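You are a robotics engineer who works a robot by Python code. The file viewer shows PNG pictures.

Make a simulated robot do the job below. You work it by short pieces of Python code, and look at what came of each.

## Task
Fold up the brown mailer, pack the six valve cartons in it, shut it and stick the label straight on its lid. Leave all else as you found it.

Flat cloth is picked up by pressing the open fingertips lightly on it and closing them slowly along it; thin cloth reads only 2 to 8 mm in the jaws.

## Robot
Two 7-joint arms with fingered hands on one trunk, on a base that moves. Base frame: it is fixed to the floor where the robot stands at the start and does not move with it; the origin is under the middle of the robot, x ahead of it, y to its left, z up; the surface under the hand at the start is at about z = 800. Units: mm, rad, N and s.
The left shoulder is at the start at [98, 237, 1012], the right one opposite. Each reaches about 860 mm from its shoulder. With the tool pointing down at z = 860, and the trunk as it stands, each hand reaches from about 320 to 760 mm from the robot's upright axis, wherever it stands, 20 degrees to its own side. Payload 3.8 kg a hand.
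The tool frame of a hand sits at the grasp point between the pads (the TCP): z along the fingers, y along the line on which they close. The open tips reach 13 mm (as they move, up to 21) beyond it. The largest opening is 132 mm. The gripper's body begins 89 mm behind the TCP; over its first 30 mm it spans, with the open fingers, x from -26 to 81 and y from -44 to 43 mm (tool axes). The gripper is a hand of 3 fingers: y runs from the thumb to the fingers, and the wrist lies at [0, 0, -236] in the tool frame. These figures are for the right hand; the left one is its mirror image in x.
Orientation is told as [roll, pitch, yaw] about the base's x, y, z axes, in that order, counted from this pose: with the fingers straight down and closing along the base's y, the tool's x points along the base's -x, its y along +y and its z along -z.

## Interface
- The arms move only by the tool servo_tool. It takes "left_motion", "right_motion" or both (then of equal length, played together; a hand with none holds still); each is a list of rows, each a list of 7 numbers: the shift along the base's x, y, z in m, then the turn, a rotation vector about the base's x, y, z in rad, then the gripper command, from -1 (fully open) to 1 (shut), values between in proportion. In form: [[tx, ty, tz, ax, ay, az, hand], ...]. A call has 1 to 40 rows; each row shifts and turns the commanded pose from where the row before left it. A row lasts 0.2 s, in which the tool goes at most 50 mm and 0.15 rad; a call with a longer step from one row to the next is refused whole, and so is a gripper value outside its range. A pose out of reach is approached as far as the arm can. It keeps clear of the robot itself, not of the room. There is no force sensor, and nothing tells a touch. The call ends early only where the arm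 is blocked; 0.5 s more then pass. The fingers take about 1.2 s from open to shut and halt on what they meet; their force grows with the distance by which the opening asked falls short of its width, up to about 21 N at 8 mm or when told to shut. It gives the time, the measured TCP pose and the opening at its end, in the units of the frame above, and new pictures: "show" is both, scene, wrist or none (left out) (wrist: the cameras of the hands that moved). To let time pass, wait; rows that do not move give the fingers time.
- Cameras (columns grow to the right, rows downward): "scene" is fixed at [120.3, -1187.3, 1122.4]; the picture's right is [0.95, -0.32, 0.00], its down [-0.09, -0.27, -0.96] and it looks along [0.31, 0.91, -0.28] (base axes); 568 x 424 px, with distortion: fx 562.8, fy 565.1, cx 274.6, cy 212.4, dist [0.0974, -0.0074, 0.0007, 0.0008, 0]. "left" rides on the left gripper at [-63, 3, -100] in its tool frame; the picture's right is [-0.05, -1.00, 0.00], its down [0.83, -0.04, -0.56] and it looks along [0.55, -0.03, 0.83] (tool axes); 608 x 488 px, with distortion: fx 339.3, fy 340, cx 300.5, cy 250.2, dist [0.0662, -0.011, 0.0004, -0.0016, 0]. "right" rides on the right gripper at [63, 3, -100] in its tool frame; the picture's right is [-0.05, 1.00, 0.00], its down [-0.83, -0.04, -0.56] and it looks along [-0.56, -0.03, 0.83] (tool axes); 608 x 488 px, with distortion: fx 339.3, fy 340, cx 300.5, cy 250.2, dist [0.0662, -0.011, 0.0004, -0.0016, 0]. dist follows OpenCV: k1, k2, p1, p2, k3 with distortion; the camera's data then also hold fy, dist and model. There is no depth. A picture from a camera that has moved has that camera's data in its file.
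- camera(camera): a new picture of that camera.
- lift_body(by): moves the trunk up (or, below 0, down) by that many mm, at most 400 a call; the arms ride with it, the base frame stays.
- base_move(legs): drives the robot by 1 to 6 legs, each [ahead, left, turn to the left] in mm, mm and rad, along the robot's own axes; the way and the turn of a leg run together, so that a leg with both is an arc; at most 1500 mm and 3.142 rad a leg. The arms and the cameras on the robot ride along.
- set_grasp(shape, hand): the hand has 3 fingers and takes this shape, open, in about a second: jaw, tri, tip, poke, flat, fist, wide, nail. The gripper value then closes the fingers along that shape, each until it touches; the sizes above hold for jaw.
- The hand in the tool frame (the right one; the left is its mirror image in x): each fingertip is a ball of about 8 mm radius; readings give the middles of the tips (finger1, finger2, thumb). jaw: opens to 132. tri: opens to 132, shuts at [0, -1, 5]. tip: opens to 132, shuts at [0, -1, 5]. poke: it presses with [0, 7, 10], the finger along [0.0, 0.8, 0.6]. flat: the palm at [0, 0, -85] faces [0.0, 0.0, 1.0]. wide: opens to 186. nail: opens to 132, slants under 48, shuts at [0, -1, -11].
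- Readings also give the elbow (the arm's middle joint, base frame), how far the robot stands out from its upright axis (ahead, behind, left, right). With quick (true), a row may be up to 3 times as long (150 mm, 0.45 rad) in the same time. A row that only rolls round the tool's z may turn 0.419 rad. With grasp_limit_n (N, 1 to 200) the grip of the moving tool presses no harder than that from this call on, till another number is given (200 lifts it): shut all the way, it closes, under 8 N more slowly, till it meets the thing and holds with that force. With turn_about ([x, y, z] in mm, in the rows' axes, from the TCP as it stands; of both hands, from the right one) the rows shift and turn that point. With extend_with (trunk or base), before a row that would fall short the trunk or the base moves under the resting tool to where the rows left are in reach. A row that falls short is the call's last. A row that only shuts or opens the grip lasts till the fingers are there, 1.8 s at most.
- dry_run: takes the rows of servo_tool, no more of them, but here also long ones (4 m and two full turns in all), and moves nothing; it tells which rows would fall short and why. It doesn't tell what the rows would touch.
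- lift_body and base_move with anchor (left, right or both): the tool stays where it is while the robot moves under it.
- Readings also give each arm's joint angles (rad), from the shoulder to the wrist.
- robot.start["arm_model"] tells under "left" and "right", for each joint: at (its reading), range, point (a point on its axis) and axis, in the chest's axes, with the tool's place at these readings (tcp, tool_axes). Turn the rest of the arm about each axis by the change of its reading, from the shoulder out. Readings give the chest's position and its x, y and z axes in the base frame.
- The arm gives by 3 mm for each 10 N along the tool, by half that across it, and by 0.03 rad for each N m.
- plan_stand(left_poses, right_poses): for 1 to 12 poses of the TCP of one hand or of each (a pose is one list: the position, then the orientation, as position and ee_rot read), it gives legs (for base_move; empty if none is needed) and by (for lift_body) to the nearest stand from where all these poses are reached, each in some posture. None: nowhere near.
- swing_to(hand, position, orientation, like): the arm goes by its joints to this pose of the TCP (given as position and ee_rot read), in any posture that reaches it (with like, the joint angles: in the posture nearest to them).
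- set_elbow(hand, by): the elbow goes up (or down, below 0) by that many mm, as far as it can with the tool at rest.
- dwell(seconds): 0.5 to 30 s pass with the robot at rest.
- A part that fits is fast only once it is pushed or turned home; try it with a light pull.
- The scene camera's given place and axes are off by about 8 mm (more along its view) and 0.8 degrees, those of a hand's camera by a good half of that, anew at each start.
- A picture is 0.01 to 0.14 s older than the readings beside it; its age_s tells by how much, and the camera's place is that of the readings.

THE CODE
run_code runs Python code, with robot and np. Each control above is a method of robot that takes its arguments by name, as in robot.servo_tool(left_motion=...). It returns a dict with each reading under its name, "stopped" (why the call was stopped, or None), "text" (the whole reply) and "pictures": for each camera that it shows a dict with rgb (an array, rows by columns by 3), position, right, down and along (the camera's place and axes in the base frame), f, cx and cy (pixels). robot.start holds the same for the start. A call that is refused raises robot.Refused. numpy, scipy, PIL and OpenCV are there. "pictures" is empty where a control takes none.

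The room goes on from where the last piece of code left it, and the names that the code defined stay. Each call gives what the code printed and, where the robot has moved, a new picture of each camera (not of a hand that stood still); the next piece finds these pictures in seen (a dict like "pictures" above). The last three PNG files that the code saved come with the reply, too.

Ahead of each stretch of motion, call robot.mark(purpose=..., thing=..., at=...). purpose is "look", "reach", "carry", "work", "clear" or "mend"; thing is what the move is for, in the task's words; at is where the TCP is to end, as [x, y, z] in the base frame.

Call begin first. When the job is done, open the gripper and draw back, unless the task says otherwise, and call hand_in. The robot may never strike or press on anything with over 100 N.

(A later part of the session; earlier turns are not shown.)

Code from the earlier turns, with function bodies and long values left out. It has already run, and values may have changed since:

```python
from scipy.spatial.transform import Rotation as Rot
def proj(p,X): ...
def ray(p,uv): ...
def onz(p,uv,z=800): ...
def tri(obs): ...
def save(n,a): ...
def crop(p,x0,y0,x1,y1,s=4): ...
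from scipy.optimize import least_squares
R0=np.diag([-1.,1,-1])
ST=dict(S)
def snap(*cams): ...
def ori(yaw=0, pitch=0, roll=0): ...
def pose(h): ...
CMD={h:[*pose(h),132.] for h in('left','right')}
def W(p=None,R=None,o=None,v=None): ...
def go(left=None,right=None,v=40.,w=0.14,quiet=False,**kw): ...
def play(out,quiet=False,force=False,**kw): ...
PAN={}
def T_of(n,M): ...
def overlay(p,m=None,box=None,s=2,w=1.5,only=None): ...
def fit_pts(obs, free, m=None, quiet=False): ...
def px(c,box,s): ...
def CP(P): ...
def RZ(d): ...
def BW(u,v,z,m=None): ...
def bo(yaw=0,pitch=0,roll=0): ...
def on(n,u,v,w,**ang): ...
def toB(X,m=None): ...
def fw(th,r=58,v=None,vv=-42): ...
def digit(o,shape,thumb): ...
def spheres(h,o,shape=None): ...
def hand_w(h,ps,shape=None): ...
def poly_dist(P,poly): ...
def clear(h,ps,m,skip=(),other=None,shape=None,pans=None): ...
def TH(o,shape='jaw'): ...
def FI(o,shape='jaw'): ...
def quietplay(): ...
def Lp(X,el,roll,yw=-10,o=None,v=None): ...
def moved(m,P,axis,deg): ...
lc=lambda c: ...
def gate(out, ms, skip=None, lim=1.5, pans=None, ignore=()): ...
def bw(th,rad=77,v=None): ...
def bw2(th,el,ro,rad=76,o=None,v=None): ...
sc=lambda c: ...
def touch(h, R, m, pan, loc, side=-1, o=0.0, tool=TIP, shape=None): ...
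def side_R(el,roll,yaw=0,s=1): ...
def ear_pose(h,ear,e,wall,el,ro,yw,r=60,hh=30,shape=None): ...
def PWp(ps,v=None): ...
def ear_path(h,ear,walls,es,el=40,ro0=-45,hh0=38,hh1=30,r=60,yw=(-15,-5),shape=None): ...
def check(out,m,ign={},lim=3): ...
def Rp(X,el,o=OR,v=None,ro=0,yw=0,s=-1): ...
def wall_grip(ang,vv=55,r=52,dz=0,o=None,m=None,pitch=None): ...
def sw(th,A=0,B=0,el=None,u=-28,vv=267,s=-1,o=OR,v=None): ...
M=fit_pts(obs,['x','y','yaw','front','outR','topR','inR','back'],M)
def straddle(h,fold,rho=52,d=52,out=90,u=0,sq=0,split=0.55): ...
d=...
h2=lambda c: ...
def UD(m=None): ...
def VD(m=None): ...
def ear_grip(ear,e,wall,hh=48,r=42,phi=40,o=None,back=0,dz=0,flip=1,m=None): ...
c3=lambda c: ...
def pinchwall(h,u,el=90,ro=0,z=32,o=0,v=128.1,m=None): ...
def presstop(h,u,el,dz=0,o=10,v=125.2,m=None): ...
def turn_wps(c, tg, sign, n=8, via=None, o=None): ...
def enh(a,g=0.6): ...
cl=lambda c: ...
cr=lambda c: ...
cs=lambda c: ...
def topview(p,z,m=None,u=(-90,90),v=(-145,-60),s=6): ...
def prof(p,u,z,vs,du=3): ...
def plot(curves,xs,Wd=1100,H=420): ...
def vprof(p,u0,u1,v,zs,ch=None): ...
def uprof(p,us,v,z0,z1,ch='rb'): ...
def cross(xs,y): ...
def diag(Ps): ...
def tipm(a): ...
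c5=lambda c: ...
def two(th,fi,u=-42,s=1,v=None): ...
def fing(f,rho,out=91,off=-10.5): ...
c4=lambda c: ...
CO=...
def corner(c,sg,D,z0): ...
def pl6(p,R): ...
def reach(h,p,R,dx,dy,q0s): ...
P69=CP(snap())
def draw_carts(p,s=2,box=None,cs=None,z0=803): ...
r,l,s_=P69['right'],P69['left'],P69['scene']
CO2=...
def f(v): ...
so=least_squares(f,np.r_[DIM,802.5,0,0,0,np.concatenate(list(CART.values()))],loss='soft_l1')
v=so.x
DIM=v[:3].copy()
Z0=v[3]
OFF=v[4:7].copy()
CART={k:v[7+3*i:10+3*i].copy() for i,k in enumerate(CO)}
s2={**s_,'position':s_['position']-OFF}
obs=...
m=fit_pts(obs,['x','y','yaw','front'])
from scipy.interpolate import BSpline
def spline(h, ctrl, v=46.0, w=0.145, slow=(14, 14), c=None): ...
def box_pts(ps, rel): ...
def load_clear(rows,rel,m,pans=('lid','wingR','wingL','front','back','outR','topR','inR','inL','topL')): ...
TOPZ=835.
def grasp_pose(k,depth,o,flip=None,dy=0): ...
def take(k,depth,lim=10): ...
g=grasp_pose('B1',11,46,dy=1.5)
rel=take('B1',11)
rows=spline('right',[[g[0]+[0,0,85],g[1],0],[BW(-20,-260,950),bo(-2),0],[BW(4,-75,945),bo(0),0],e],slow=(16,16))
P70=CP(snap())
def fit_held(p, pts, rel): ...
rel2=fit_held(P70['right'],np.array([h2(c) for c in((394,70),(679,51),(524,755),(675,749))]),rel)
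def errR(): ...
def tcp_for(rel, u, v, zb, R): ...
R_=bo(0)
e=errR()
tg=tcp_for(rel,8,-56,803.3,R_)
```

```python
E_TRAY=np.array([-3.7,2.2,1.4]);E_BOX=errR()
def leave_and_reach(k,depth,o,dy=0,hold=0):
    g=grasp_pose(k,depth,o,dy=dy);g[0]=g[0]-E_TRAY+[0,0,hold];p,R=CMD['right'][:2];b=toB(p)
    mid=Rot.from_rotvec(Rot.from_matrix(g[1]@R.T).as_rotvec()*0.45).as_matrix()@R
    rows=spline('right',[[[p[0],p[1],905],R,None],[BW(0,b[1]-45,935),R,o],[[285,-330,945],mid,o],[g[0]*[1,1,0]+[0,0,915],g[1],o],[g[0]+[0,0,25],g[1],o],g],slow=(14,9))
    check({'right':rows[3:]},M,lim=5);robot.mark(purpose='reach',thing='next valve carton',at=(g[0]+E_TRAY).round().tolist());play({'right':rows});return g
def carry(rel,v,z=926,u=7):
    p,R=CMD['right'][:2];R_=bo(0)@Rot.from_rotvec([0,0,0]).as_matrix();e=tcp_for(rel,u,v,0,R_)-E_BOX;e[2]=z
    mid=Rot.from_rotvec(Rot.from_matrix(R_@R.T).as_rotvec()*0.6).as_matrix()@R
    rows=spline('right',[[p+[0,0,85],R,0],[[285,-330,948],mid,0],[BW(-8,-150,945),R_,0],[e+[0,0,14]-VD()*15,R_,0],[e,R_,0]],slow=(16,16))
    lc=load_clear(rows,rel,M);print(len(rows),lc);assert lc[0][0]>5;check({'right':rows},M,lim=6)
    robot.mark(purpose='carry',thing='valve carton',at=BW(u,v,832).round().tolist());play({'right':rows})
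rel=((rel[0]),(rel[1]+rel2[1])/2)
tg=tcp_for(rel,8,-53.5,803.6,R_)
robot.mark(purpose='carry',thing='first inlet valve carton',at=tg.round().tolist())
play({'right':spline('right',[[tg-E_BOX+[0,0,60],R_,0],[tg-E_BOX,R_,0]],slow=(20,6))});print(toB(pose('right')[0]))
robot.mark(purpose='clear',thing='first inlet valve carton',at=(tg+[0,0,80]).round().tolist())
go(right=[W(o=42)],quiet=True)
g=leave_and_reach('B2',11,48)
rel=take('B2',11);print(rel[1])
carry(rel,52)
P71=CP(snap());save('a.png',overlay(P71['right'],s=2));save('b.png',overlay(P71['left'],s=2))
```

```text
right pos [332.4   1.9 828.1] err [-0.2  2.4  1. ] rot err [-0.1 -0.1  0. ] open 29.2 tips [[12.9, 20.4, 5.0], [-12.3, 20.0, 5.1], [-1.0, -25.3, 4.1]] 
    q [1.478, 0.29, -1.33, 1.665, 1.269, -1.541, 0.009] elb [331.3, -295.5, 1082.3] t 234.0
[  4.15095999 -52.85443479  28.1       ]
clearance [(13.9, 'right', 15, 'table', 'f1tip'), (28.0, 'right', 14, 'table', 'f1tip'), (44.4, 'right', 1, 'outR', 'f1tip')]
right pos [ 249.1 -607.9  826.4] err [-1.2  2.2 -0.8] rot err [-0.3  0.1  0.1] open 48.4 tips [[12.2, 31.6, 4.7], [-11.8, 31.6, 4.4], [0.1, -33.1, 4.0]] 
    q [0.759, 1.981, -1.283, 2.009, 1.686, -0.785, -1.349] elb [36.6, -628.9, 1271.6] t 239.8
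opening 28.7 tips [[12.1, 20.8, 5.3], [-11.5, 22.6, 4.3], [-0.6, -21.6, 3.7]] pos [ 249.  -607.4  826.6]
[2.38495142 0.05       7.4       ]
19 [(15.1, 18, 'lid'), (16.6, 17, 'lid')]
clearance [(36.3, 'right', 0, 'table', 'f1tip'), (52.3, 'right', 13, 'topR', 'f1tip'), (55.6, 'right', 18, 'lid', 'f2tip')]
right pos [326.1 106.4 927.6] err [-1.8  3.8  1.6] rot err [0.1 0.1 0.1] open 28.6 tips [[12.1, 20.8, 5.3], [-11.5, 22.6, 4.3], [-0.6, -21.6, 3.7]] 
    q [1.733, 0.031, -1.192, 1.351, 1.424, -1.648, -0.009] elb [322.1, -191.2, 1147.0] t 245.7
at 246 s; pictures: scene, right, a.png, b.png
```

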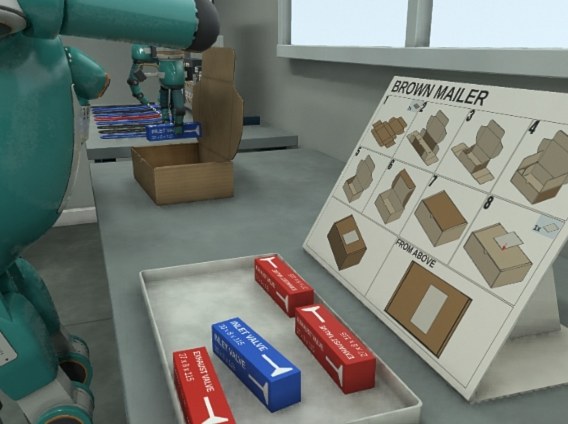

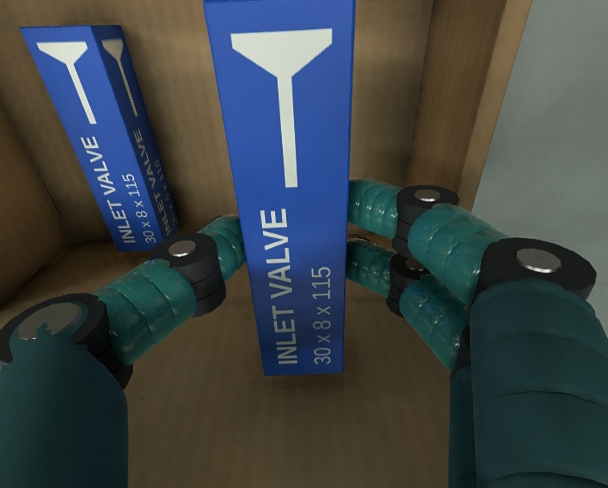

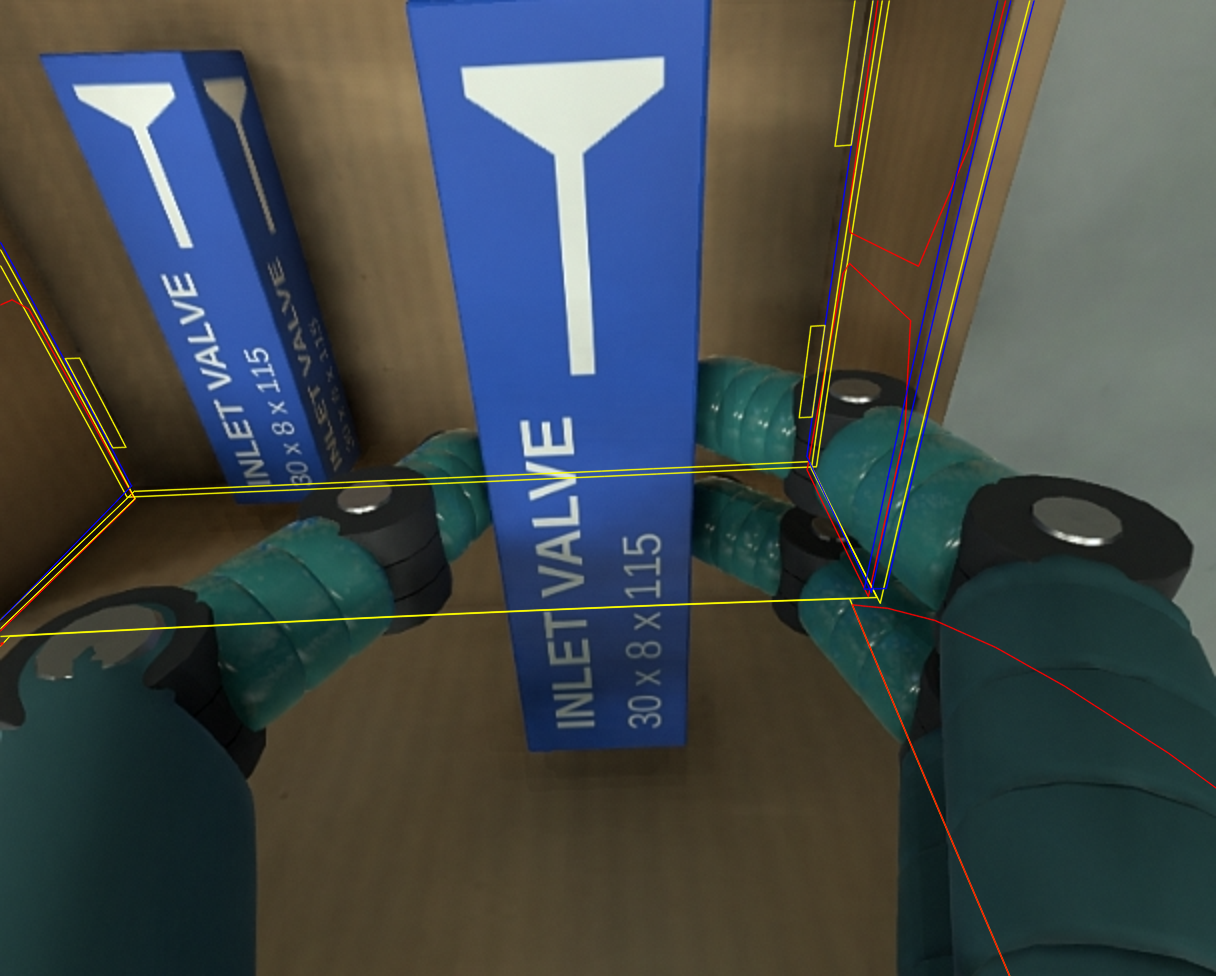

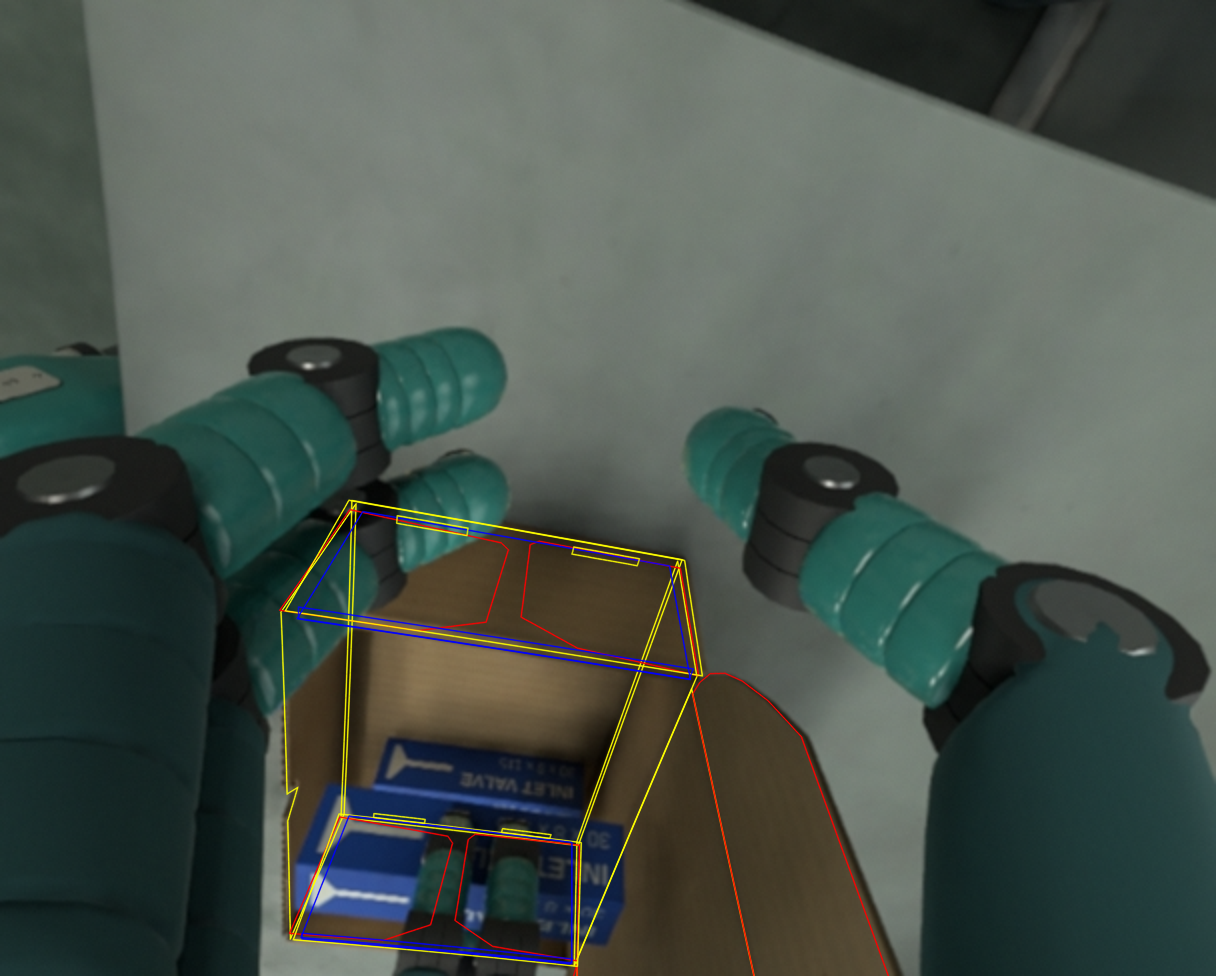

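```python
M['y']=56.3
E_TRAY=np.array([-2.4,2.2,0.3]);E_BOX=np.array([-0.8,3.2,1.2])
tg=tcp_for(rel,8,52,803.6,R_);print(toB(tg),clear('right',[tg,R_,42],M)[:2])
robot.mark(purpose='carry',thing='second inlet valve carton',at=tg.round().tolist())
play({'right':spline('right',[[tg-E_BOX+[0,0,60],R_,0],[tg-E_BOX,R_,0]],slow=(20,6))});print(toB(pose('right')[0]))
robot.mark(purpose='clear',thing='second inlet valve carton',at=(tg+[0,0,80]).round().tolist())
go(right=[W(o=42)],quiet=True)
g=leave_and_reach('B3',6,50)
P72=CP(snap('right'));save('a.png',draw_carts(P72['right'],z0=803.4,cs={k:CART[k] for k in('B3','R1','R2','R3')}))
```

```text
[10.38495142 51.95       26.8       ] [('inL', (9.0, 'f11')), ('topL', (10.1, 'f11'))]
right pos [329.5 109.2 825.5] err [-1.1  3.5 -0.1] rot err [0.1 0.1 0.1] open 28.6 tips [[12.1, 20.8, 5.3], [-11.5, 22.6, 4.3], [-0.6, -21.6, 3.7]] 
    q [1.587, -0.035, -1.34, 1.239, 1.309, -1.487, -0.068] elb [304.8, -189.4, 1093.4] t 247.1
[10.08112825 52.23881216 25.5       ]
clearance [(20.0, 'right', 20, 'table', 'f1tip'), (34.0, 'right', 19, 'table', 'f1tip'), (46.8, 'right', 2, 'outR', 'thtip')]
right pos [ 258.6 -729.1  833.7] err [-0.6  1.7  0.4] rot err [ 0.   0.  -0.1] open 49.4 tips [[11.7, 32.3, 5.3], [-12.4, 33.2, 4.6], [0.0, -33.6, 3.4]] 
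    q [0.75, 1.932, -1.335, 1.557, 2.054, -0.846, -0.525] elb [46.2, -637.7, 1257.3] t 253.7
at 254 s; pictures: scene, right, a.png
```

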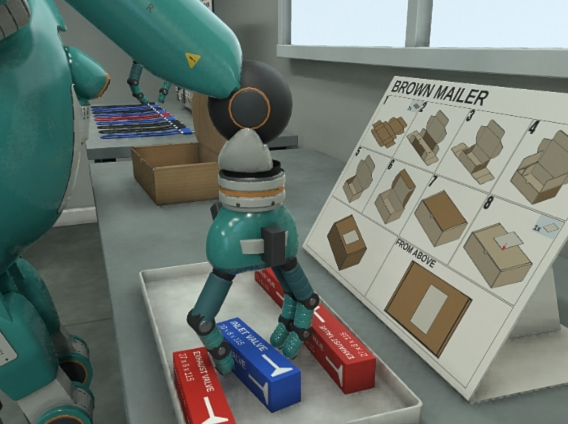

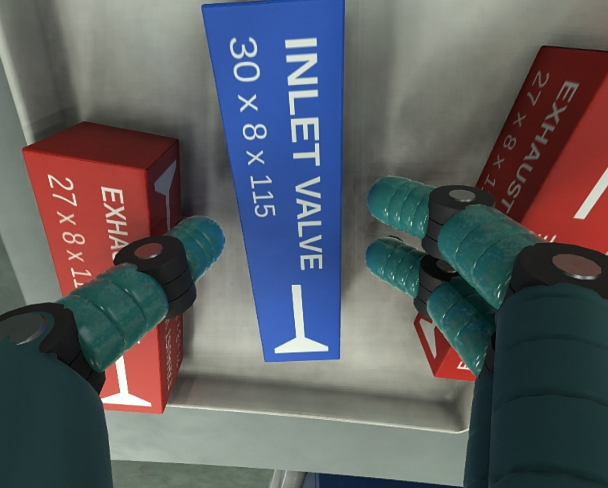

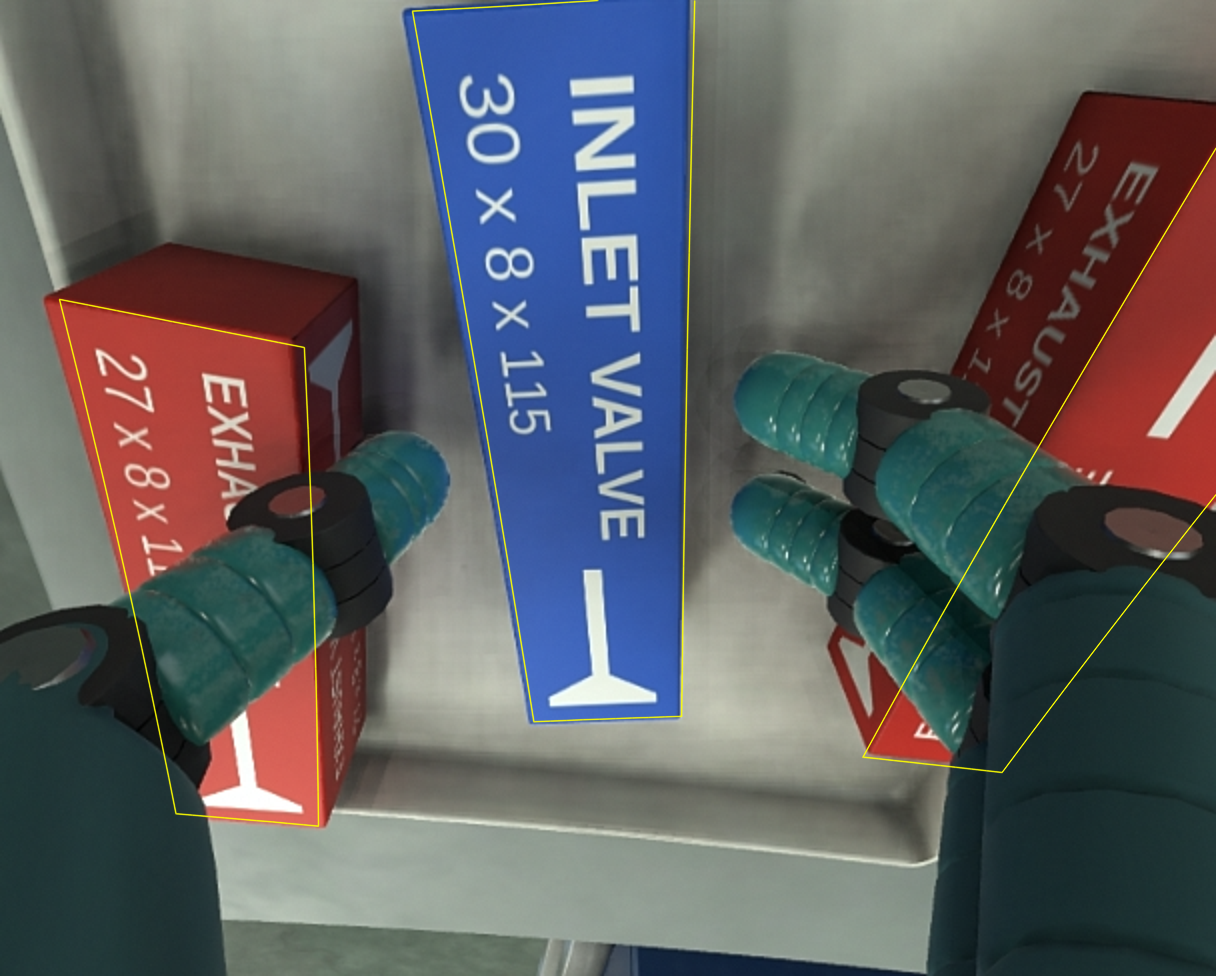

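```python
rel=take('B3',6);print(rel[1])
carry(rel,-10)
P73=CP(snap('right','left'));save('a.png',overlay(P73['right'],s=2))
HZ=848.5
for v in(-59,59,62): print(v,clear('right',[BW(8,v,HZ),bo(0),42],M)[:2])
```

```text
opening 28.6 tips [[12.3, 21.8, 4.7], [-12.8, 22.3, 5.0], [0.4, -22.6, 4.0]] pos [ 258.3 -728.9  833.7]
[ 0.5871179 -0.275     14.5      ]
20 [(12.9, 19, 'lid'), (14.8, 18, 'lid')]
clearance [(42.9, 'right', 0, 'table', 'f1tip'), (52.9, 'right', 16, 'topR', 'thtip'), (53.4, 'right', 15, 'outR', 'f1tip')]
right pos [330.3  44.7 927.5] err [-2.7  0.7  1.5] rot err [-0.1 -0.1  0.1] open 28.2 tips [[12.3, 21.8, 4.7], [-12.8, 22.3, 5.0], [0.4, -22.6, 4.0]] 
    q [1.651, 0.206, -1.182, 1.59, 1.415, -1.679, 0.033] elb [338.2, -253.1, 1136.0] t 259.2
-59 [('topR', (5.5, 'th1')), ('inR', (5.5, 'th1'))]
59 [('topL', (6.2, 'f11')), ('inL', (6.2, 'f11'))]
62 [('topL', (3.2, 'f21')), ('inL', (3.2, 'f21'))]
at 259 s; pictures: scene, right, a.png
```

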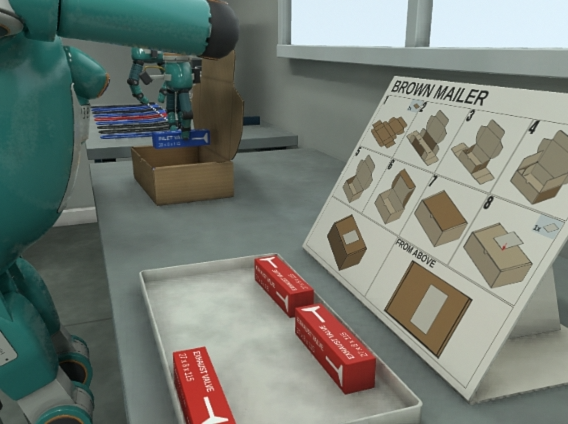

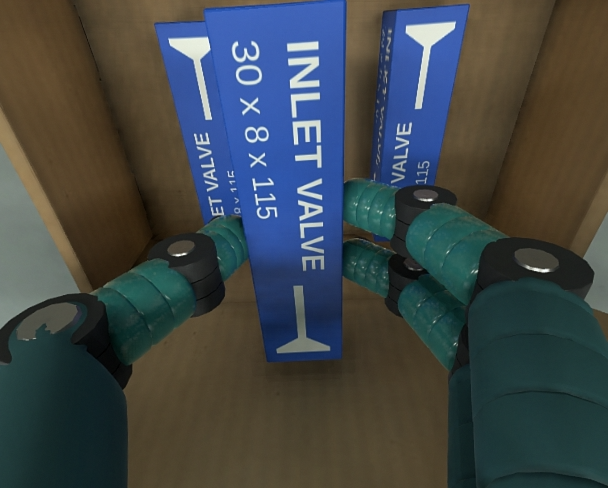

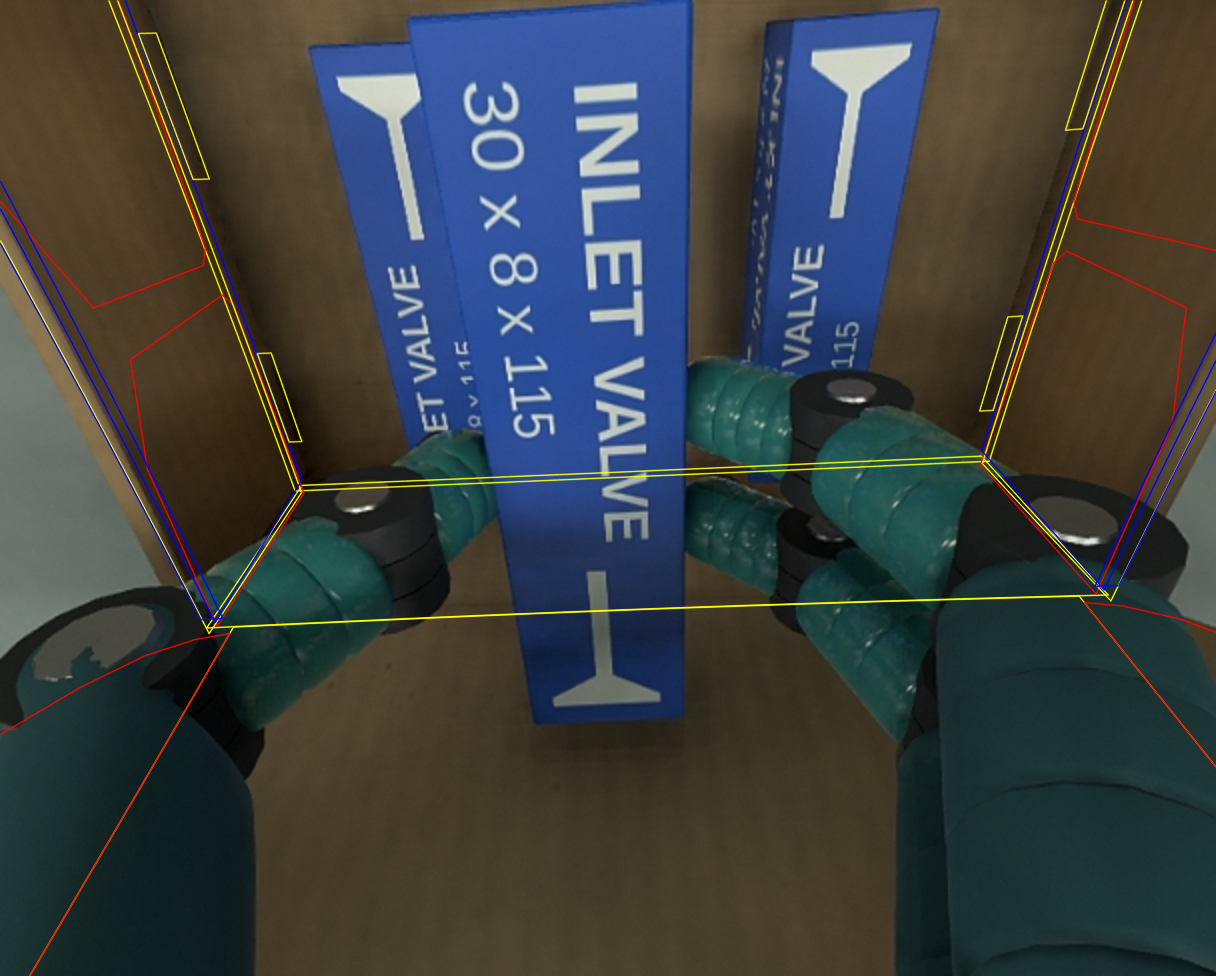

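```python
def shove(rel,v0,v1,u=8):
    a=tcp_for(rel,u,v0,0,R_);b=tcp_for(rel,u,v1,0,R_);a[2]=b[2]=HZ;E=(E_BOX+errR())/2
    robot.mark(purpose='carry',thing='valve carton',at=b.round().tolist())
    ctrl=[[a-E+[0,0,45],R_,0],[a-E,R_,0],[a-E+(b-a)*0.3,R_,0],[b-E,R_,0]] if abs(v1-v0)>3 else [[a-E+[0,0,45],R_,0],[b-E,R_,0]]
    play({'right':spline('right',ctrl,v=18,slow=(18,6))},quiet=True);print('at',toB(pose('right')[0]).round(1),'err',errR().round(1))
def let_go():
    robot.mark(purpose='clear',thing='valve carton',at=(CMD['right'][0]+[0,0,60]).round().tolist());go(right=[W(o=40)],quiet=True)
shove(rel,-11,-58)
Pa=CP(snap('right','left'));save('b.png',overlay(Pa['left'],box=(100,230,400,488),s=3))
let_go()
g=leave_and_reach('R1',4.5,44,dy=-2)
P74=CP(snap('right','left'));save('a.png',draw_carts(P74['right'],z0=803.4,cs={k:CART[k] for k in('R1','R2','R3')}));save('c.png',overlay(P74['left'],box=(100,230,400,488),s=3))
```

```text
at [  7.9 -55.6  49.4] err [-2.6  4.   2.2]
clearance [(21.5, 'right', 15, 'table', 'f1tip'), (35.6, 'right', 14, 'table', 'f1tip'), (42.5, 'right', 0, 'topR', 'f2tip')]
right pos [ 347.2 -571.4  835.3] err [0.5 0.5 0.5] rot err [-0.2 -0.1  0. ] open 42.1 tips [[12.2, 28.4, 5.6], [-11.6, 28.9, 5.6], [0.6, -30.8, 3.8]] 
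    q [0.829, 1.721, -1.058, 1.833, 1.627, -1.084, 0.312] elb [93.1, -638.1, 1209.9] t 266.8
at 267 s; pictures: scene, right, b.png, a.png, c.png
```

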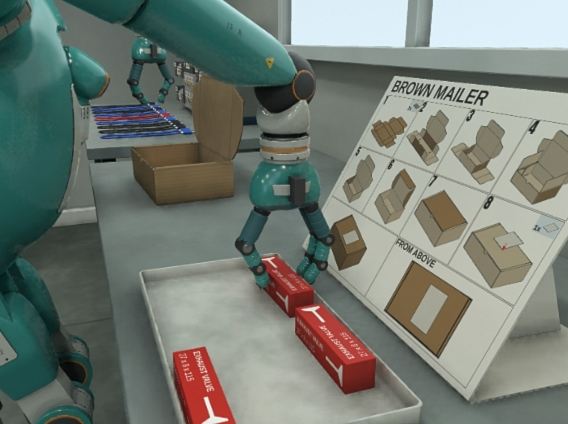

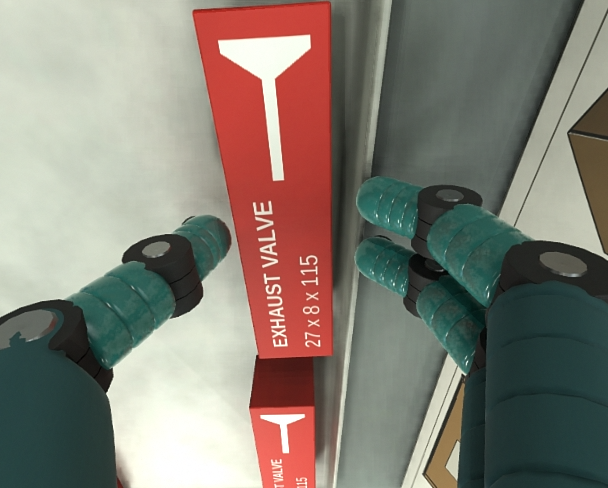

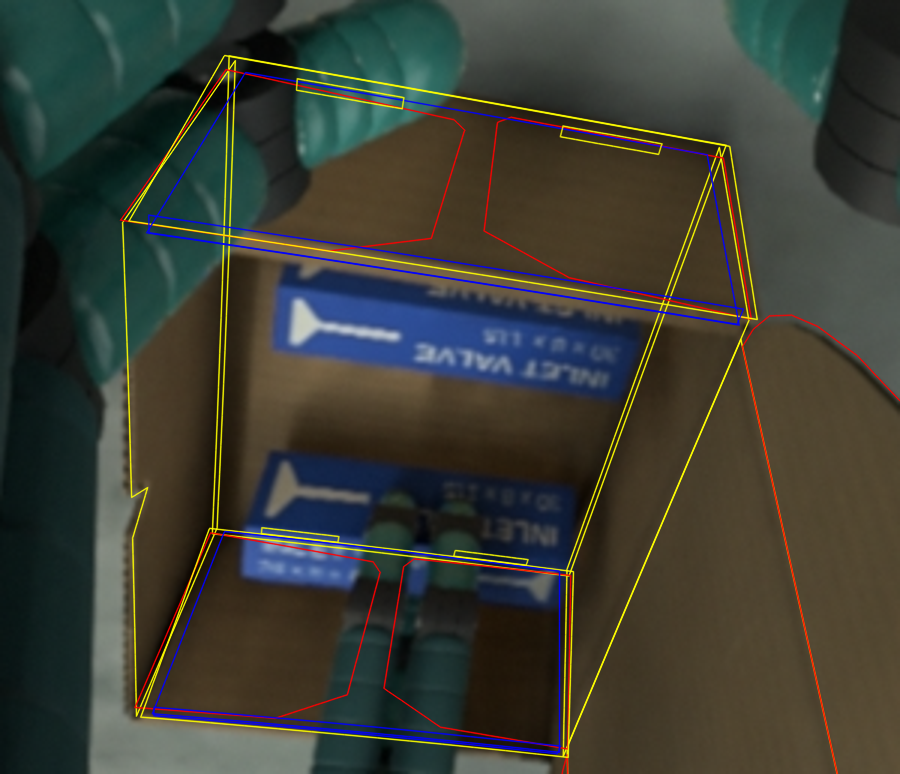

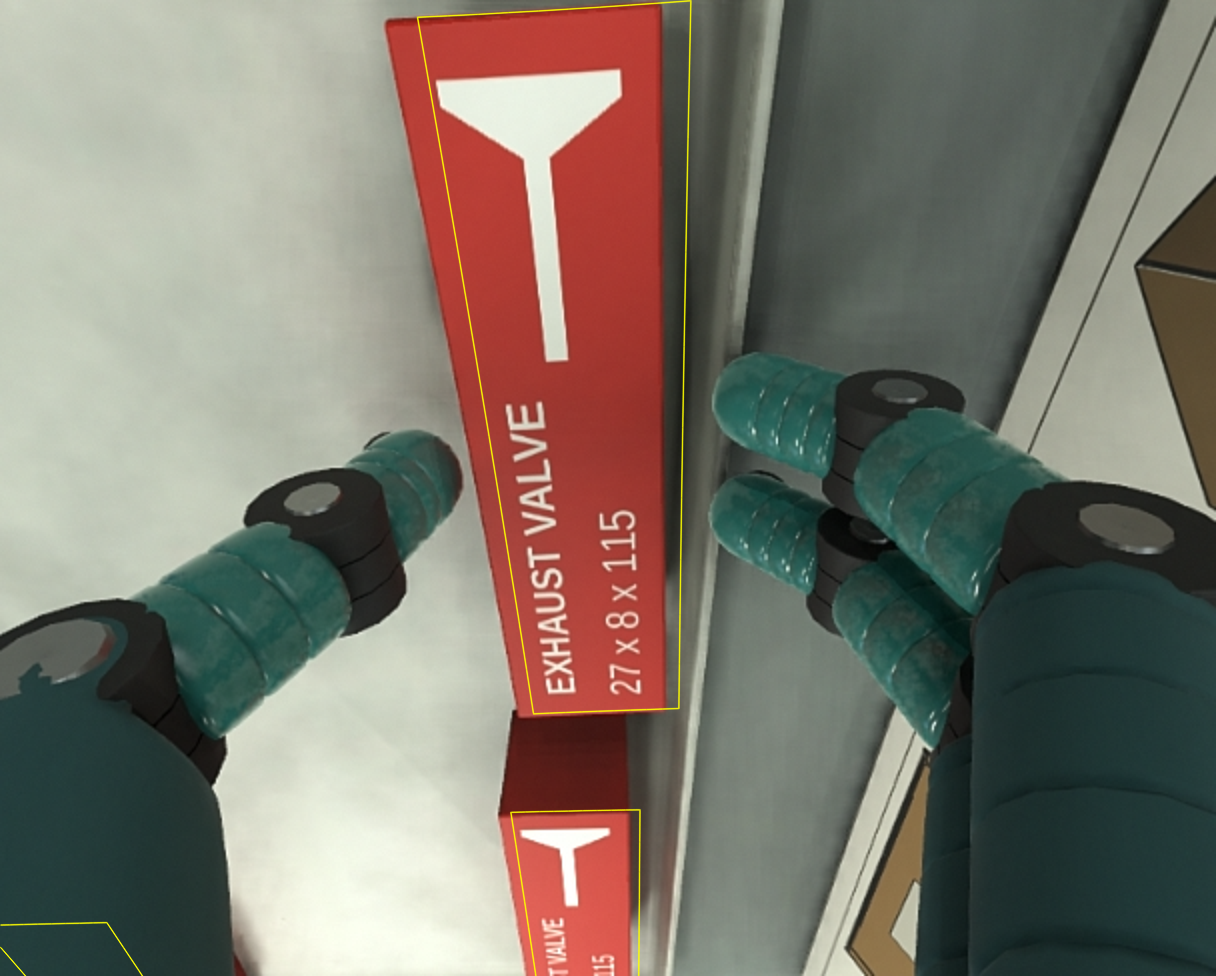

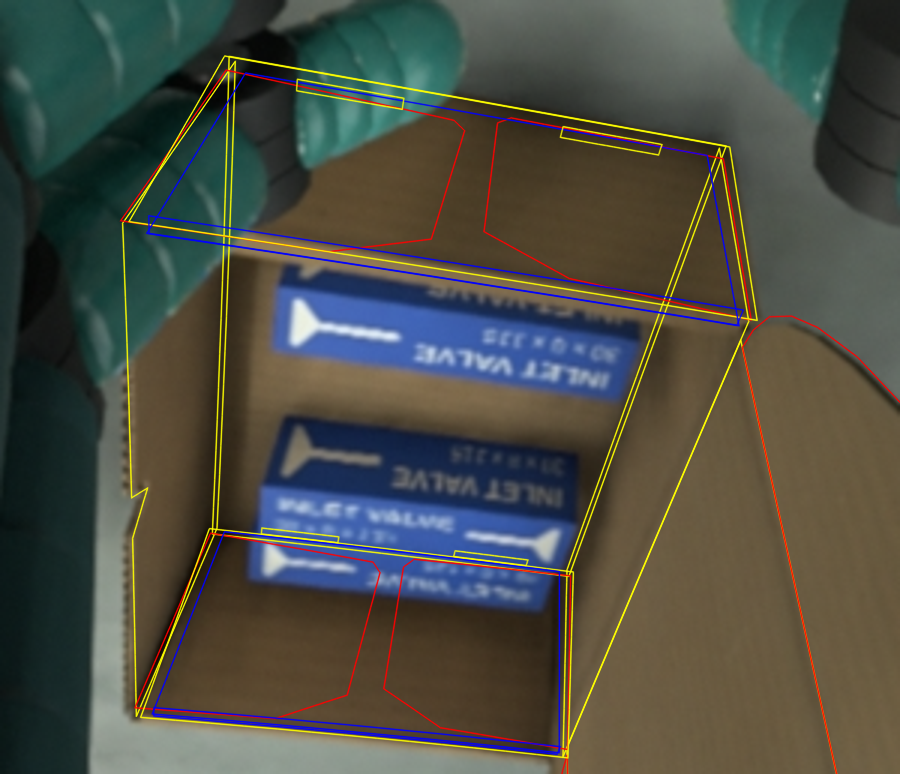

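```python
CART['R1'][0]-=3.2;CART['R2'][0]-=3.0
go(right=[W(CMD['right'][0]+[-3.2,0,-0.5])],quiet=True)
rel=take('R1',4.5);print(rel[1])
carry(rel,8)
P75=CP(snap('right','left'));save('a.png',overlay(P75['right'],s=2))
```

```text
opening 33.8 tips [[12.2, 27.1, 5.2], [-12.0, 27.4, 5.2], [-0.6, -19.3, 0.9]] pos [ 346.8 -569.8  837.3]
[ 0.42048177  3.975      18.1       ]
19 [(12.6, 18, 'lid'), (14.4, 17, 'lid')]
clearance [(44.1, 'right', 0, 'table', 'f1tip'), (52.1, 'right', 14, 'outR', 'f1tip'), (55.7, 'right', 18, 'lid', 'f2tip')]
right pos [328.8  59.3 925.8] err [-2.9  1.6 -0.2] rot err [-0.3  0.1  0.1] open 30.2 tips [[12.0, 24.1, 4.7], [-11.3, 24.2, 5.1], [0.0, -20.4, 3.1]] 
    q [1.67, 0.166, -1.189, 1.534, 1.424, -1.67, 0.026] elb [335.1, -237.8, 1137.8] t 272.9
at 273 s; pictures: scene, right, a.png
```

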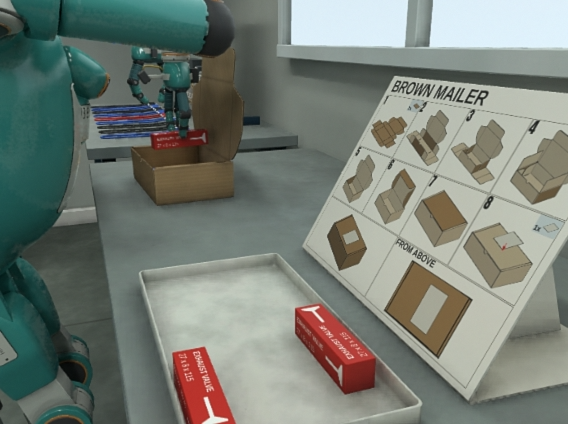

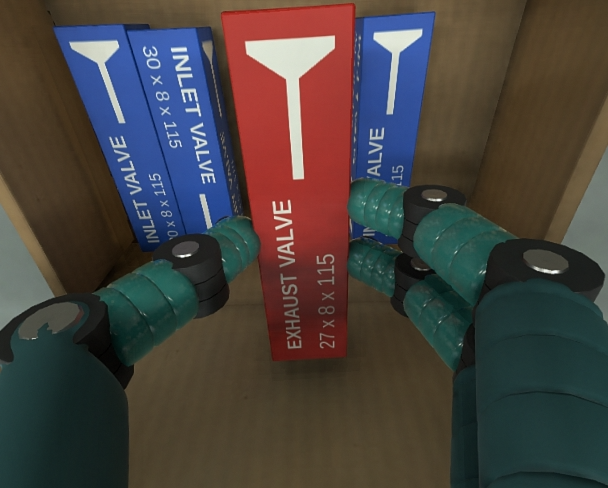

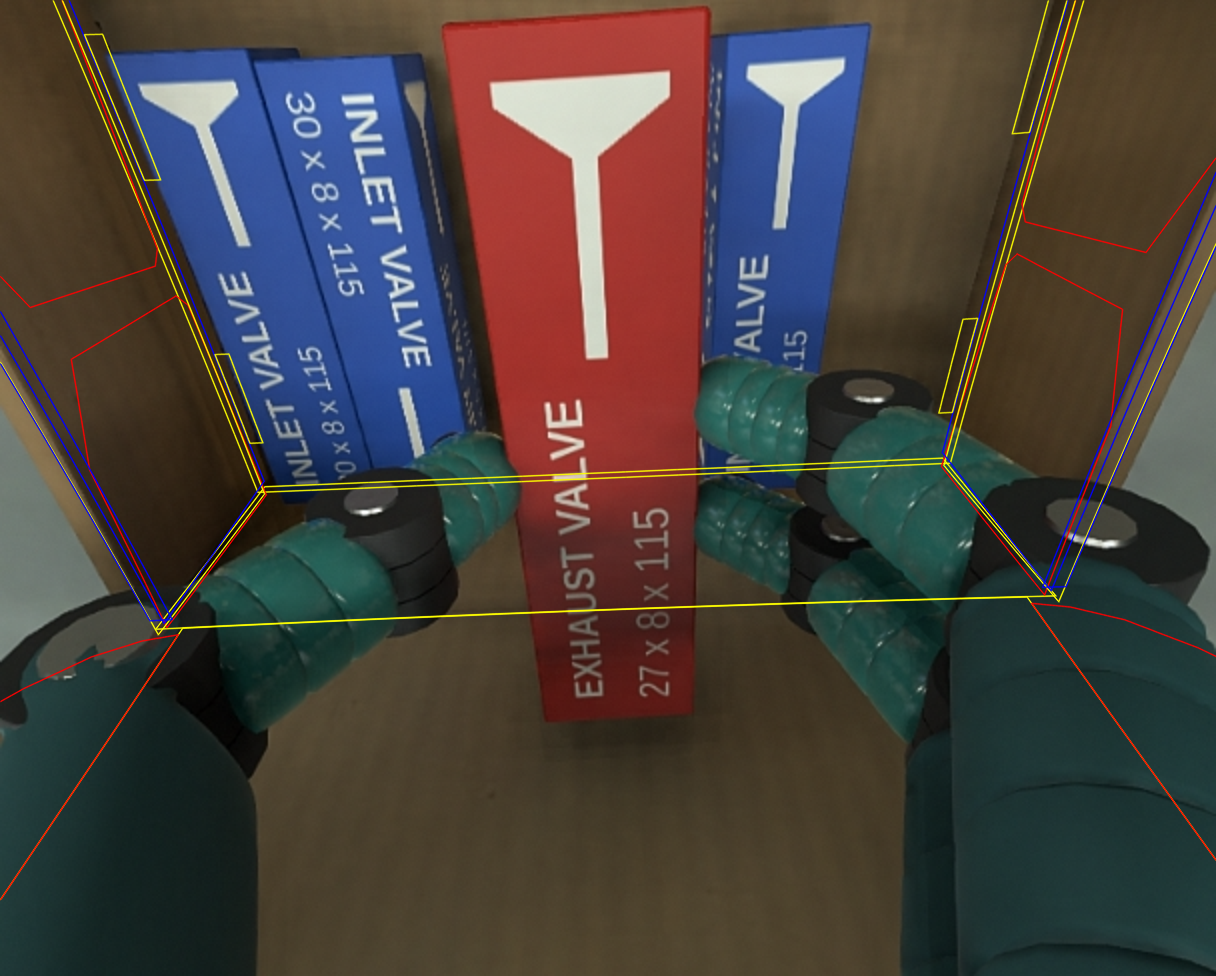

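```python
r=P75['right']
rel=fit_held(r,np.array([h2(c) for c in((442,24),(711,7),(544,721),(693,713))]),rel)
print([toB(onz(r,h2(c),835)[0]).round(1) for c in((110,53),(247,49),(257,61),(391,55),(728,33),(871,23),(283,502),(792,487))])
print('floor edges',[toB(onz(r,h2(c),803.2)[0]).round(1) for c in((1046,30),(995,200),(950,400))])
d=np.abs(P75['scene']['rgb'].astype(int)-P69['scene']['rgb']).sum(-1);save('b.png',np.clip(crop(np.dstack([d]*3).clip(0,255).astype(np.uint8),120,235,440,424,3),0,255))
```

```text
held [ 0.7  2.4 14.3] [ 0.3 -0.8 -0.1] res 1.1
[array([ -55.9, -103.5,   35. ]), array([-56. , -72.9,  35. ]), array([-53.7, -71.4,  35. ]), array([-54. , -40.7,  35. ]), array([-54.5,  36.5,  35. ]), array([-54.3,  68.3,  35. ]), array([  66. , -104.2,   35. ]), array([68.4, 64.5, 35. ])]
floor edges [array([-49.4, 123.8,   3.2]), array([ -9.2, 122.5,   3.2]), array([ 55.4, 125.1,   3.2])]
Traceback (most recent call last):
  File "code146", line 5, in <module>
    d=np.abs(P75['scene']['rgb'].astype(int)-P69['scene']['rgb']).sum(-1);save('b.png',np.clip(crop(np.dstack([d]*3).clip(0,255).astype(np.uint8),120,235,440,424,3),0,255))
             ~~~^^^^^^^^^
KeyError: 'scene'
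at 273 s; pictures: none, as the robot has not moved
```

```python
shove(rel,8,59)
let_go()
E_TRAY=np.array([0.,1.2,0.5])
g=leave_and_reach('R2',4.0,44,dy=-1.5)
P76=CP(snap());save('a.png',draw_carts(P76['right'],z0=803.4,cs={k:CART[k] for k in('R2','R3')}));save('c.png',overlay(P76['left'],box=(100,230,400,488),s=3))
```

```text
at [ 8.9 54.4 49.8] err [-1.5  0.3  1.8]
clearance [(21.8, 'right', 20, 'table', 'f1tip'), (35.6, 'right', 19, 'table', 'f1tip'), (47.3, 'right', 3, 'outR', 'f1tip')]
right pos [ 337.4 -728.1  835.5] err [-1.1  2.9  0.4] rot err [ 0.1 -0.4 -0. ] open 43.1 tips [[11.5, 29.3, 5.1], [-11.7, 29.3, 4.4], [-0.4, -29.2, 3.6]] 
    q [0.724, 1.716, -1.052, 1.314, 1.902, -1.082, -0.265] elb [83.2, -637.2, 1203.8] t 281.3
at 281 s; pictures: scene, right, a.png, c.png
```

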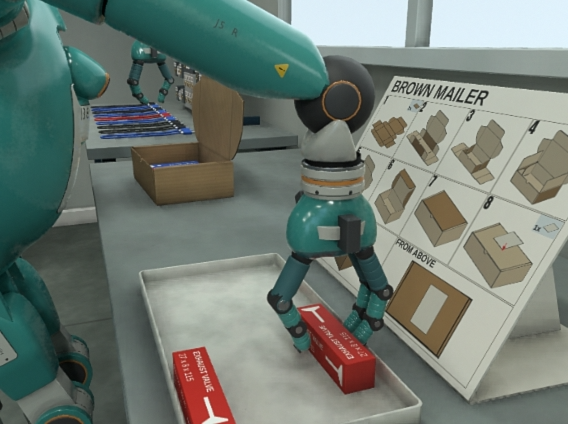

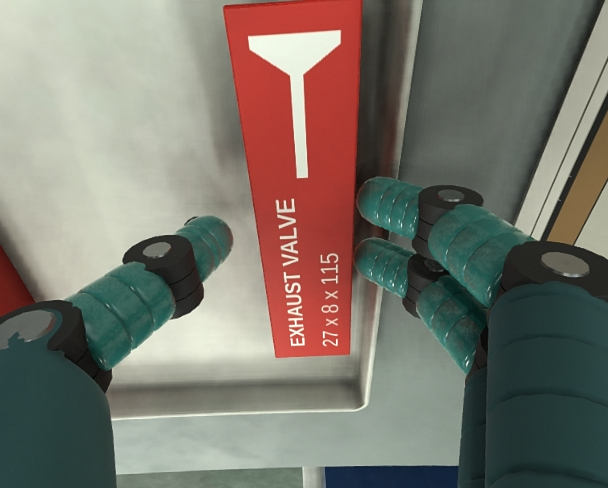

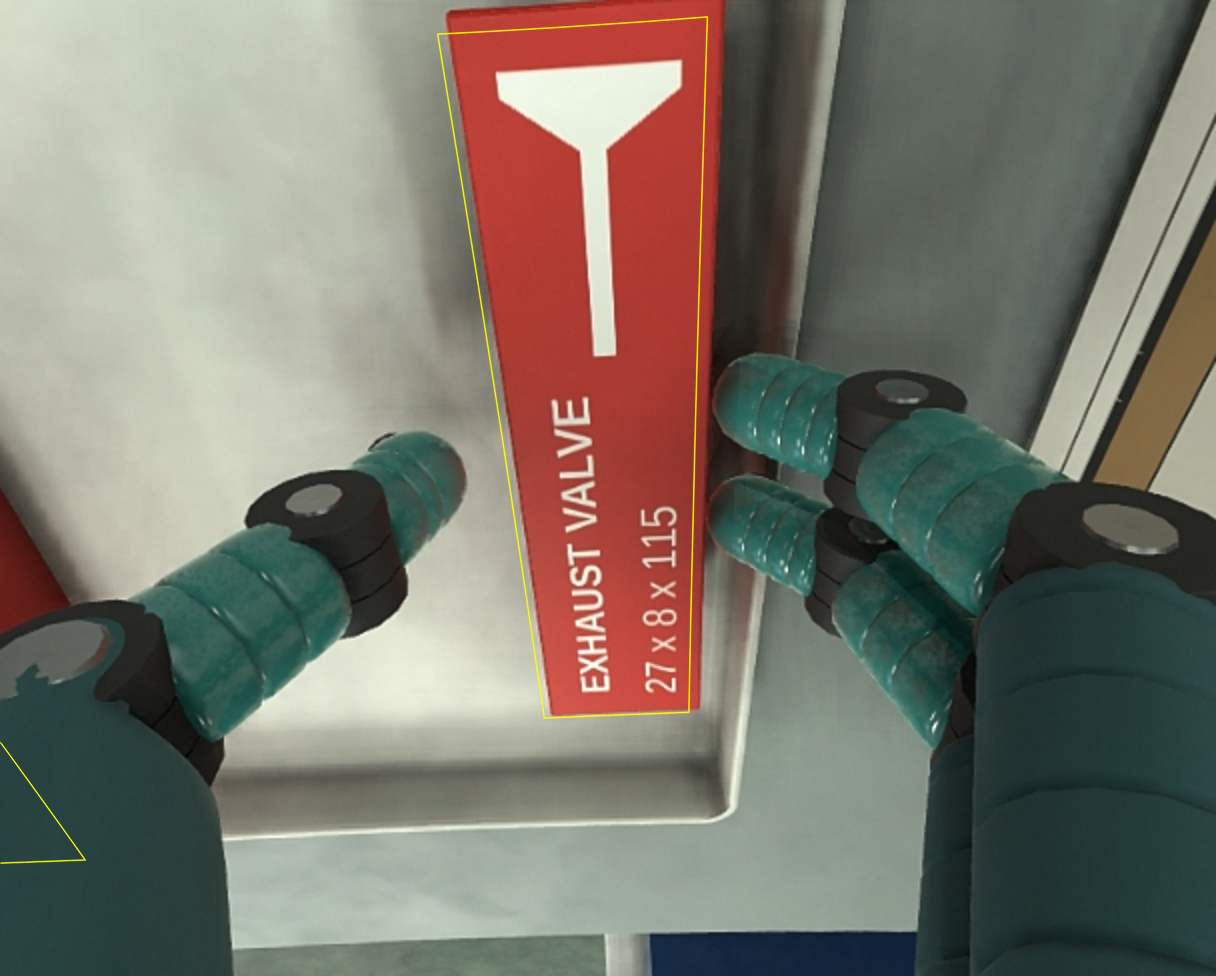

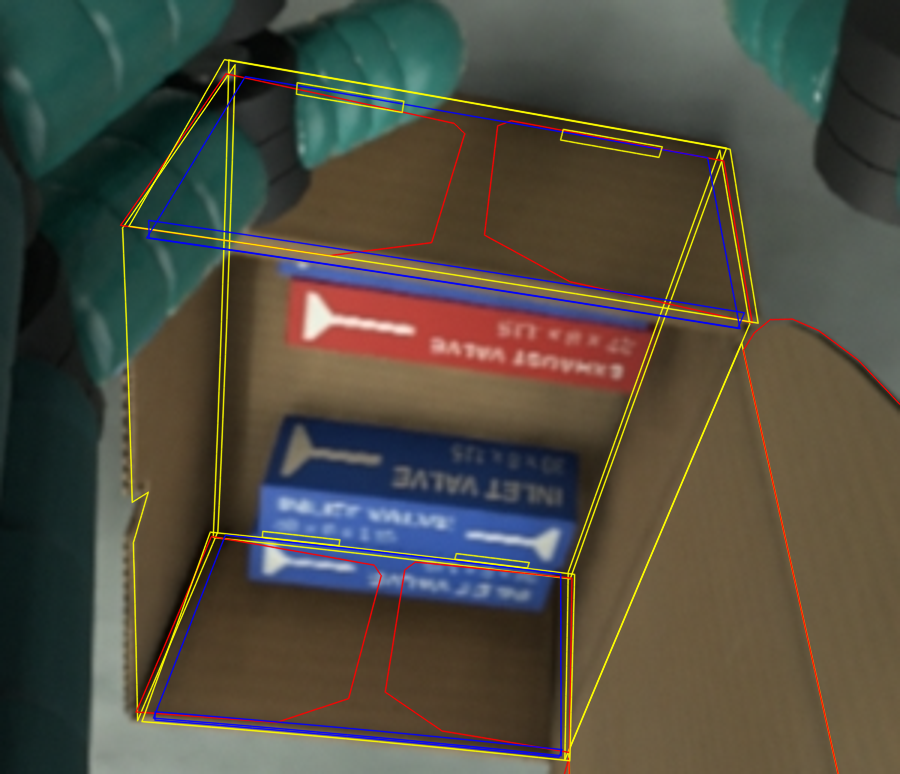

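```python
CART['R2'][0]+=1.5;CART['R2'][1]+=2
rel=take('R2',4.0);print(rel[1])
E_BOX=np.array([-2,1.8,1.3])
carry(rel,-10)
P77=CP(snap());save('a.png',overlay(P77['right'],s=2))
```

```text
opening 28.2 tips [[12.4, 22.5, 4.9], [-12.2, 22.9, 5.6], [0.4, -20.7, 4.3]] pos [ 337.4 -729.   836.4]
[ 1.17838379  1.         17.2       ]
21 [(11.3, 20, 'lid'), (13.3, 19, 'lid')]
clearance [(43.8, 'right', 0, 'table', 'f1tip'), (52.4, 'right', 16, 'outR', 'f1tip'), (53.6, 'right', 17, 'topR', 'thtip')]
right pos [333.5  46.1 925.4] err [-1.4  1.9 -0.6] rot err [0.1 0.1 0.2] open 28.2 tips [[12.4, 22.5, 4.9], [-12.2, 22.9, 5.6], [0.4, -20.7, 4.3]] 
    q [1.635, 0.199, -1.166, 1.573, 1.403, -1.691, 0.016] elb [334.8, -253.4, 1130.3] t 287.0
at 287 s; pictures: scene, right, a.png
```

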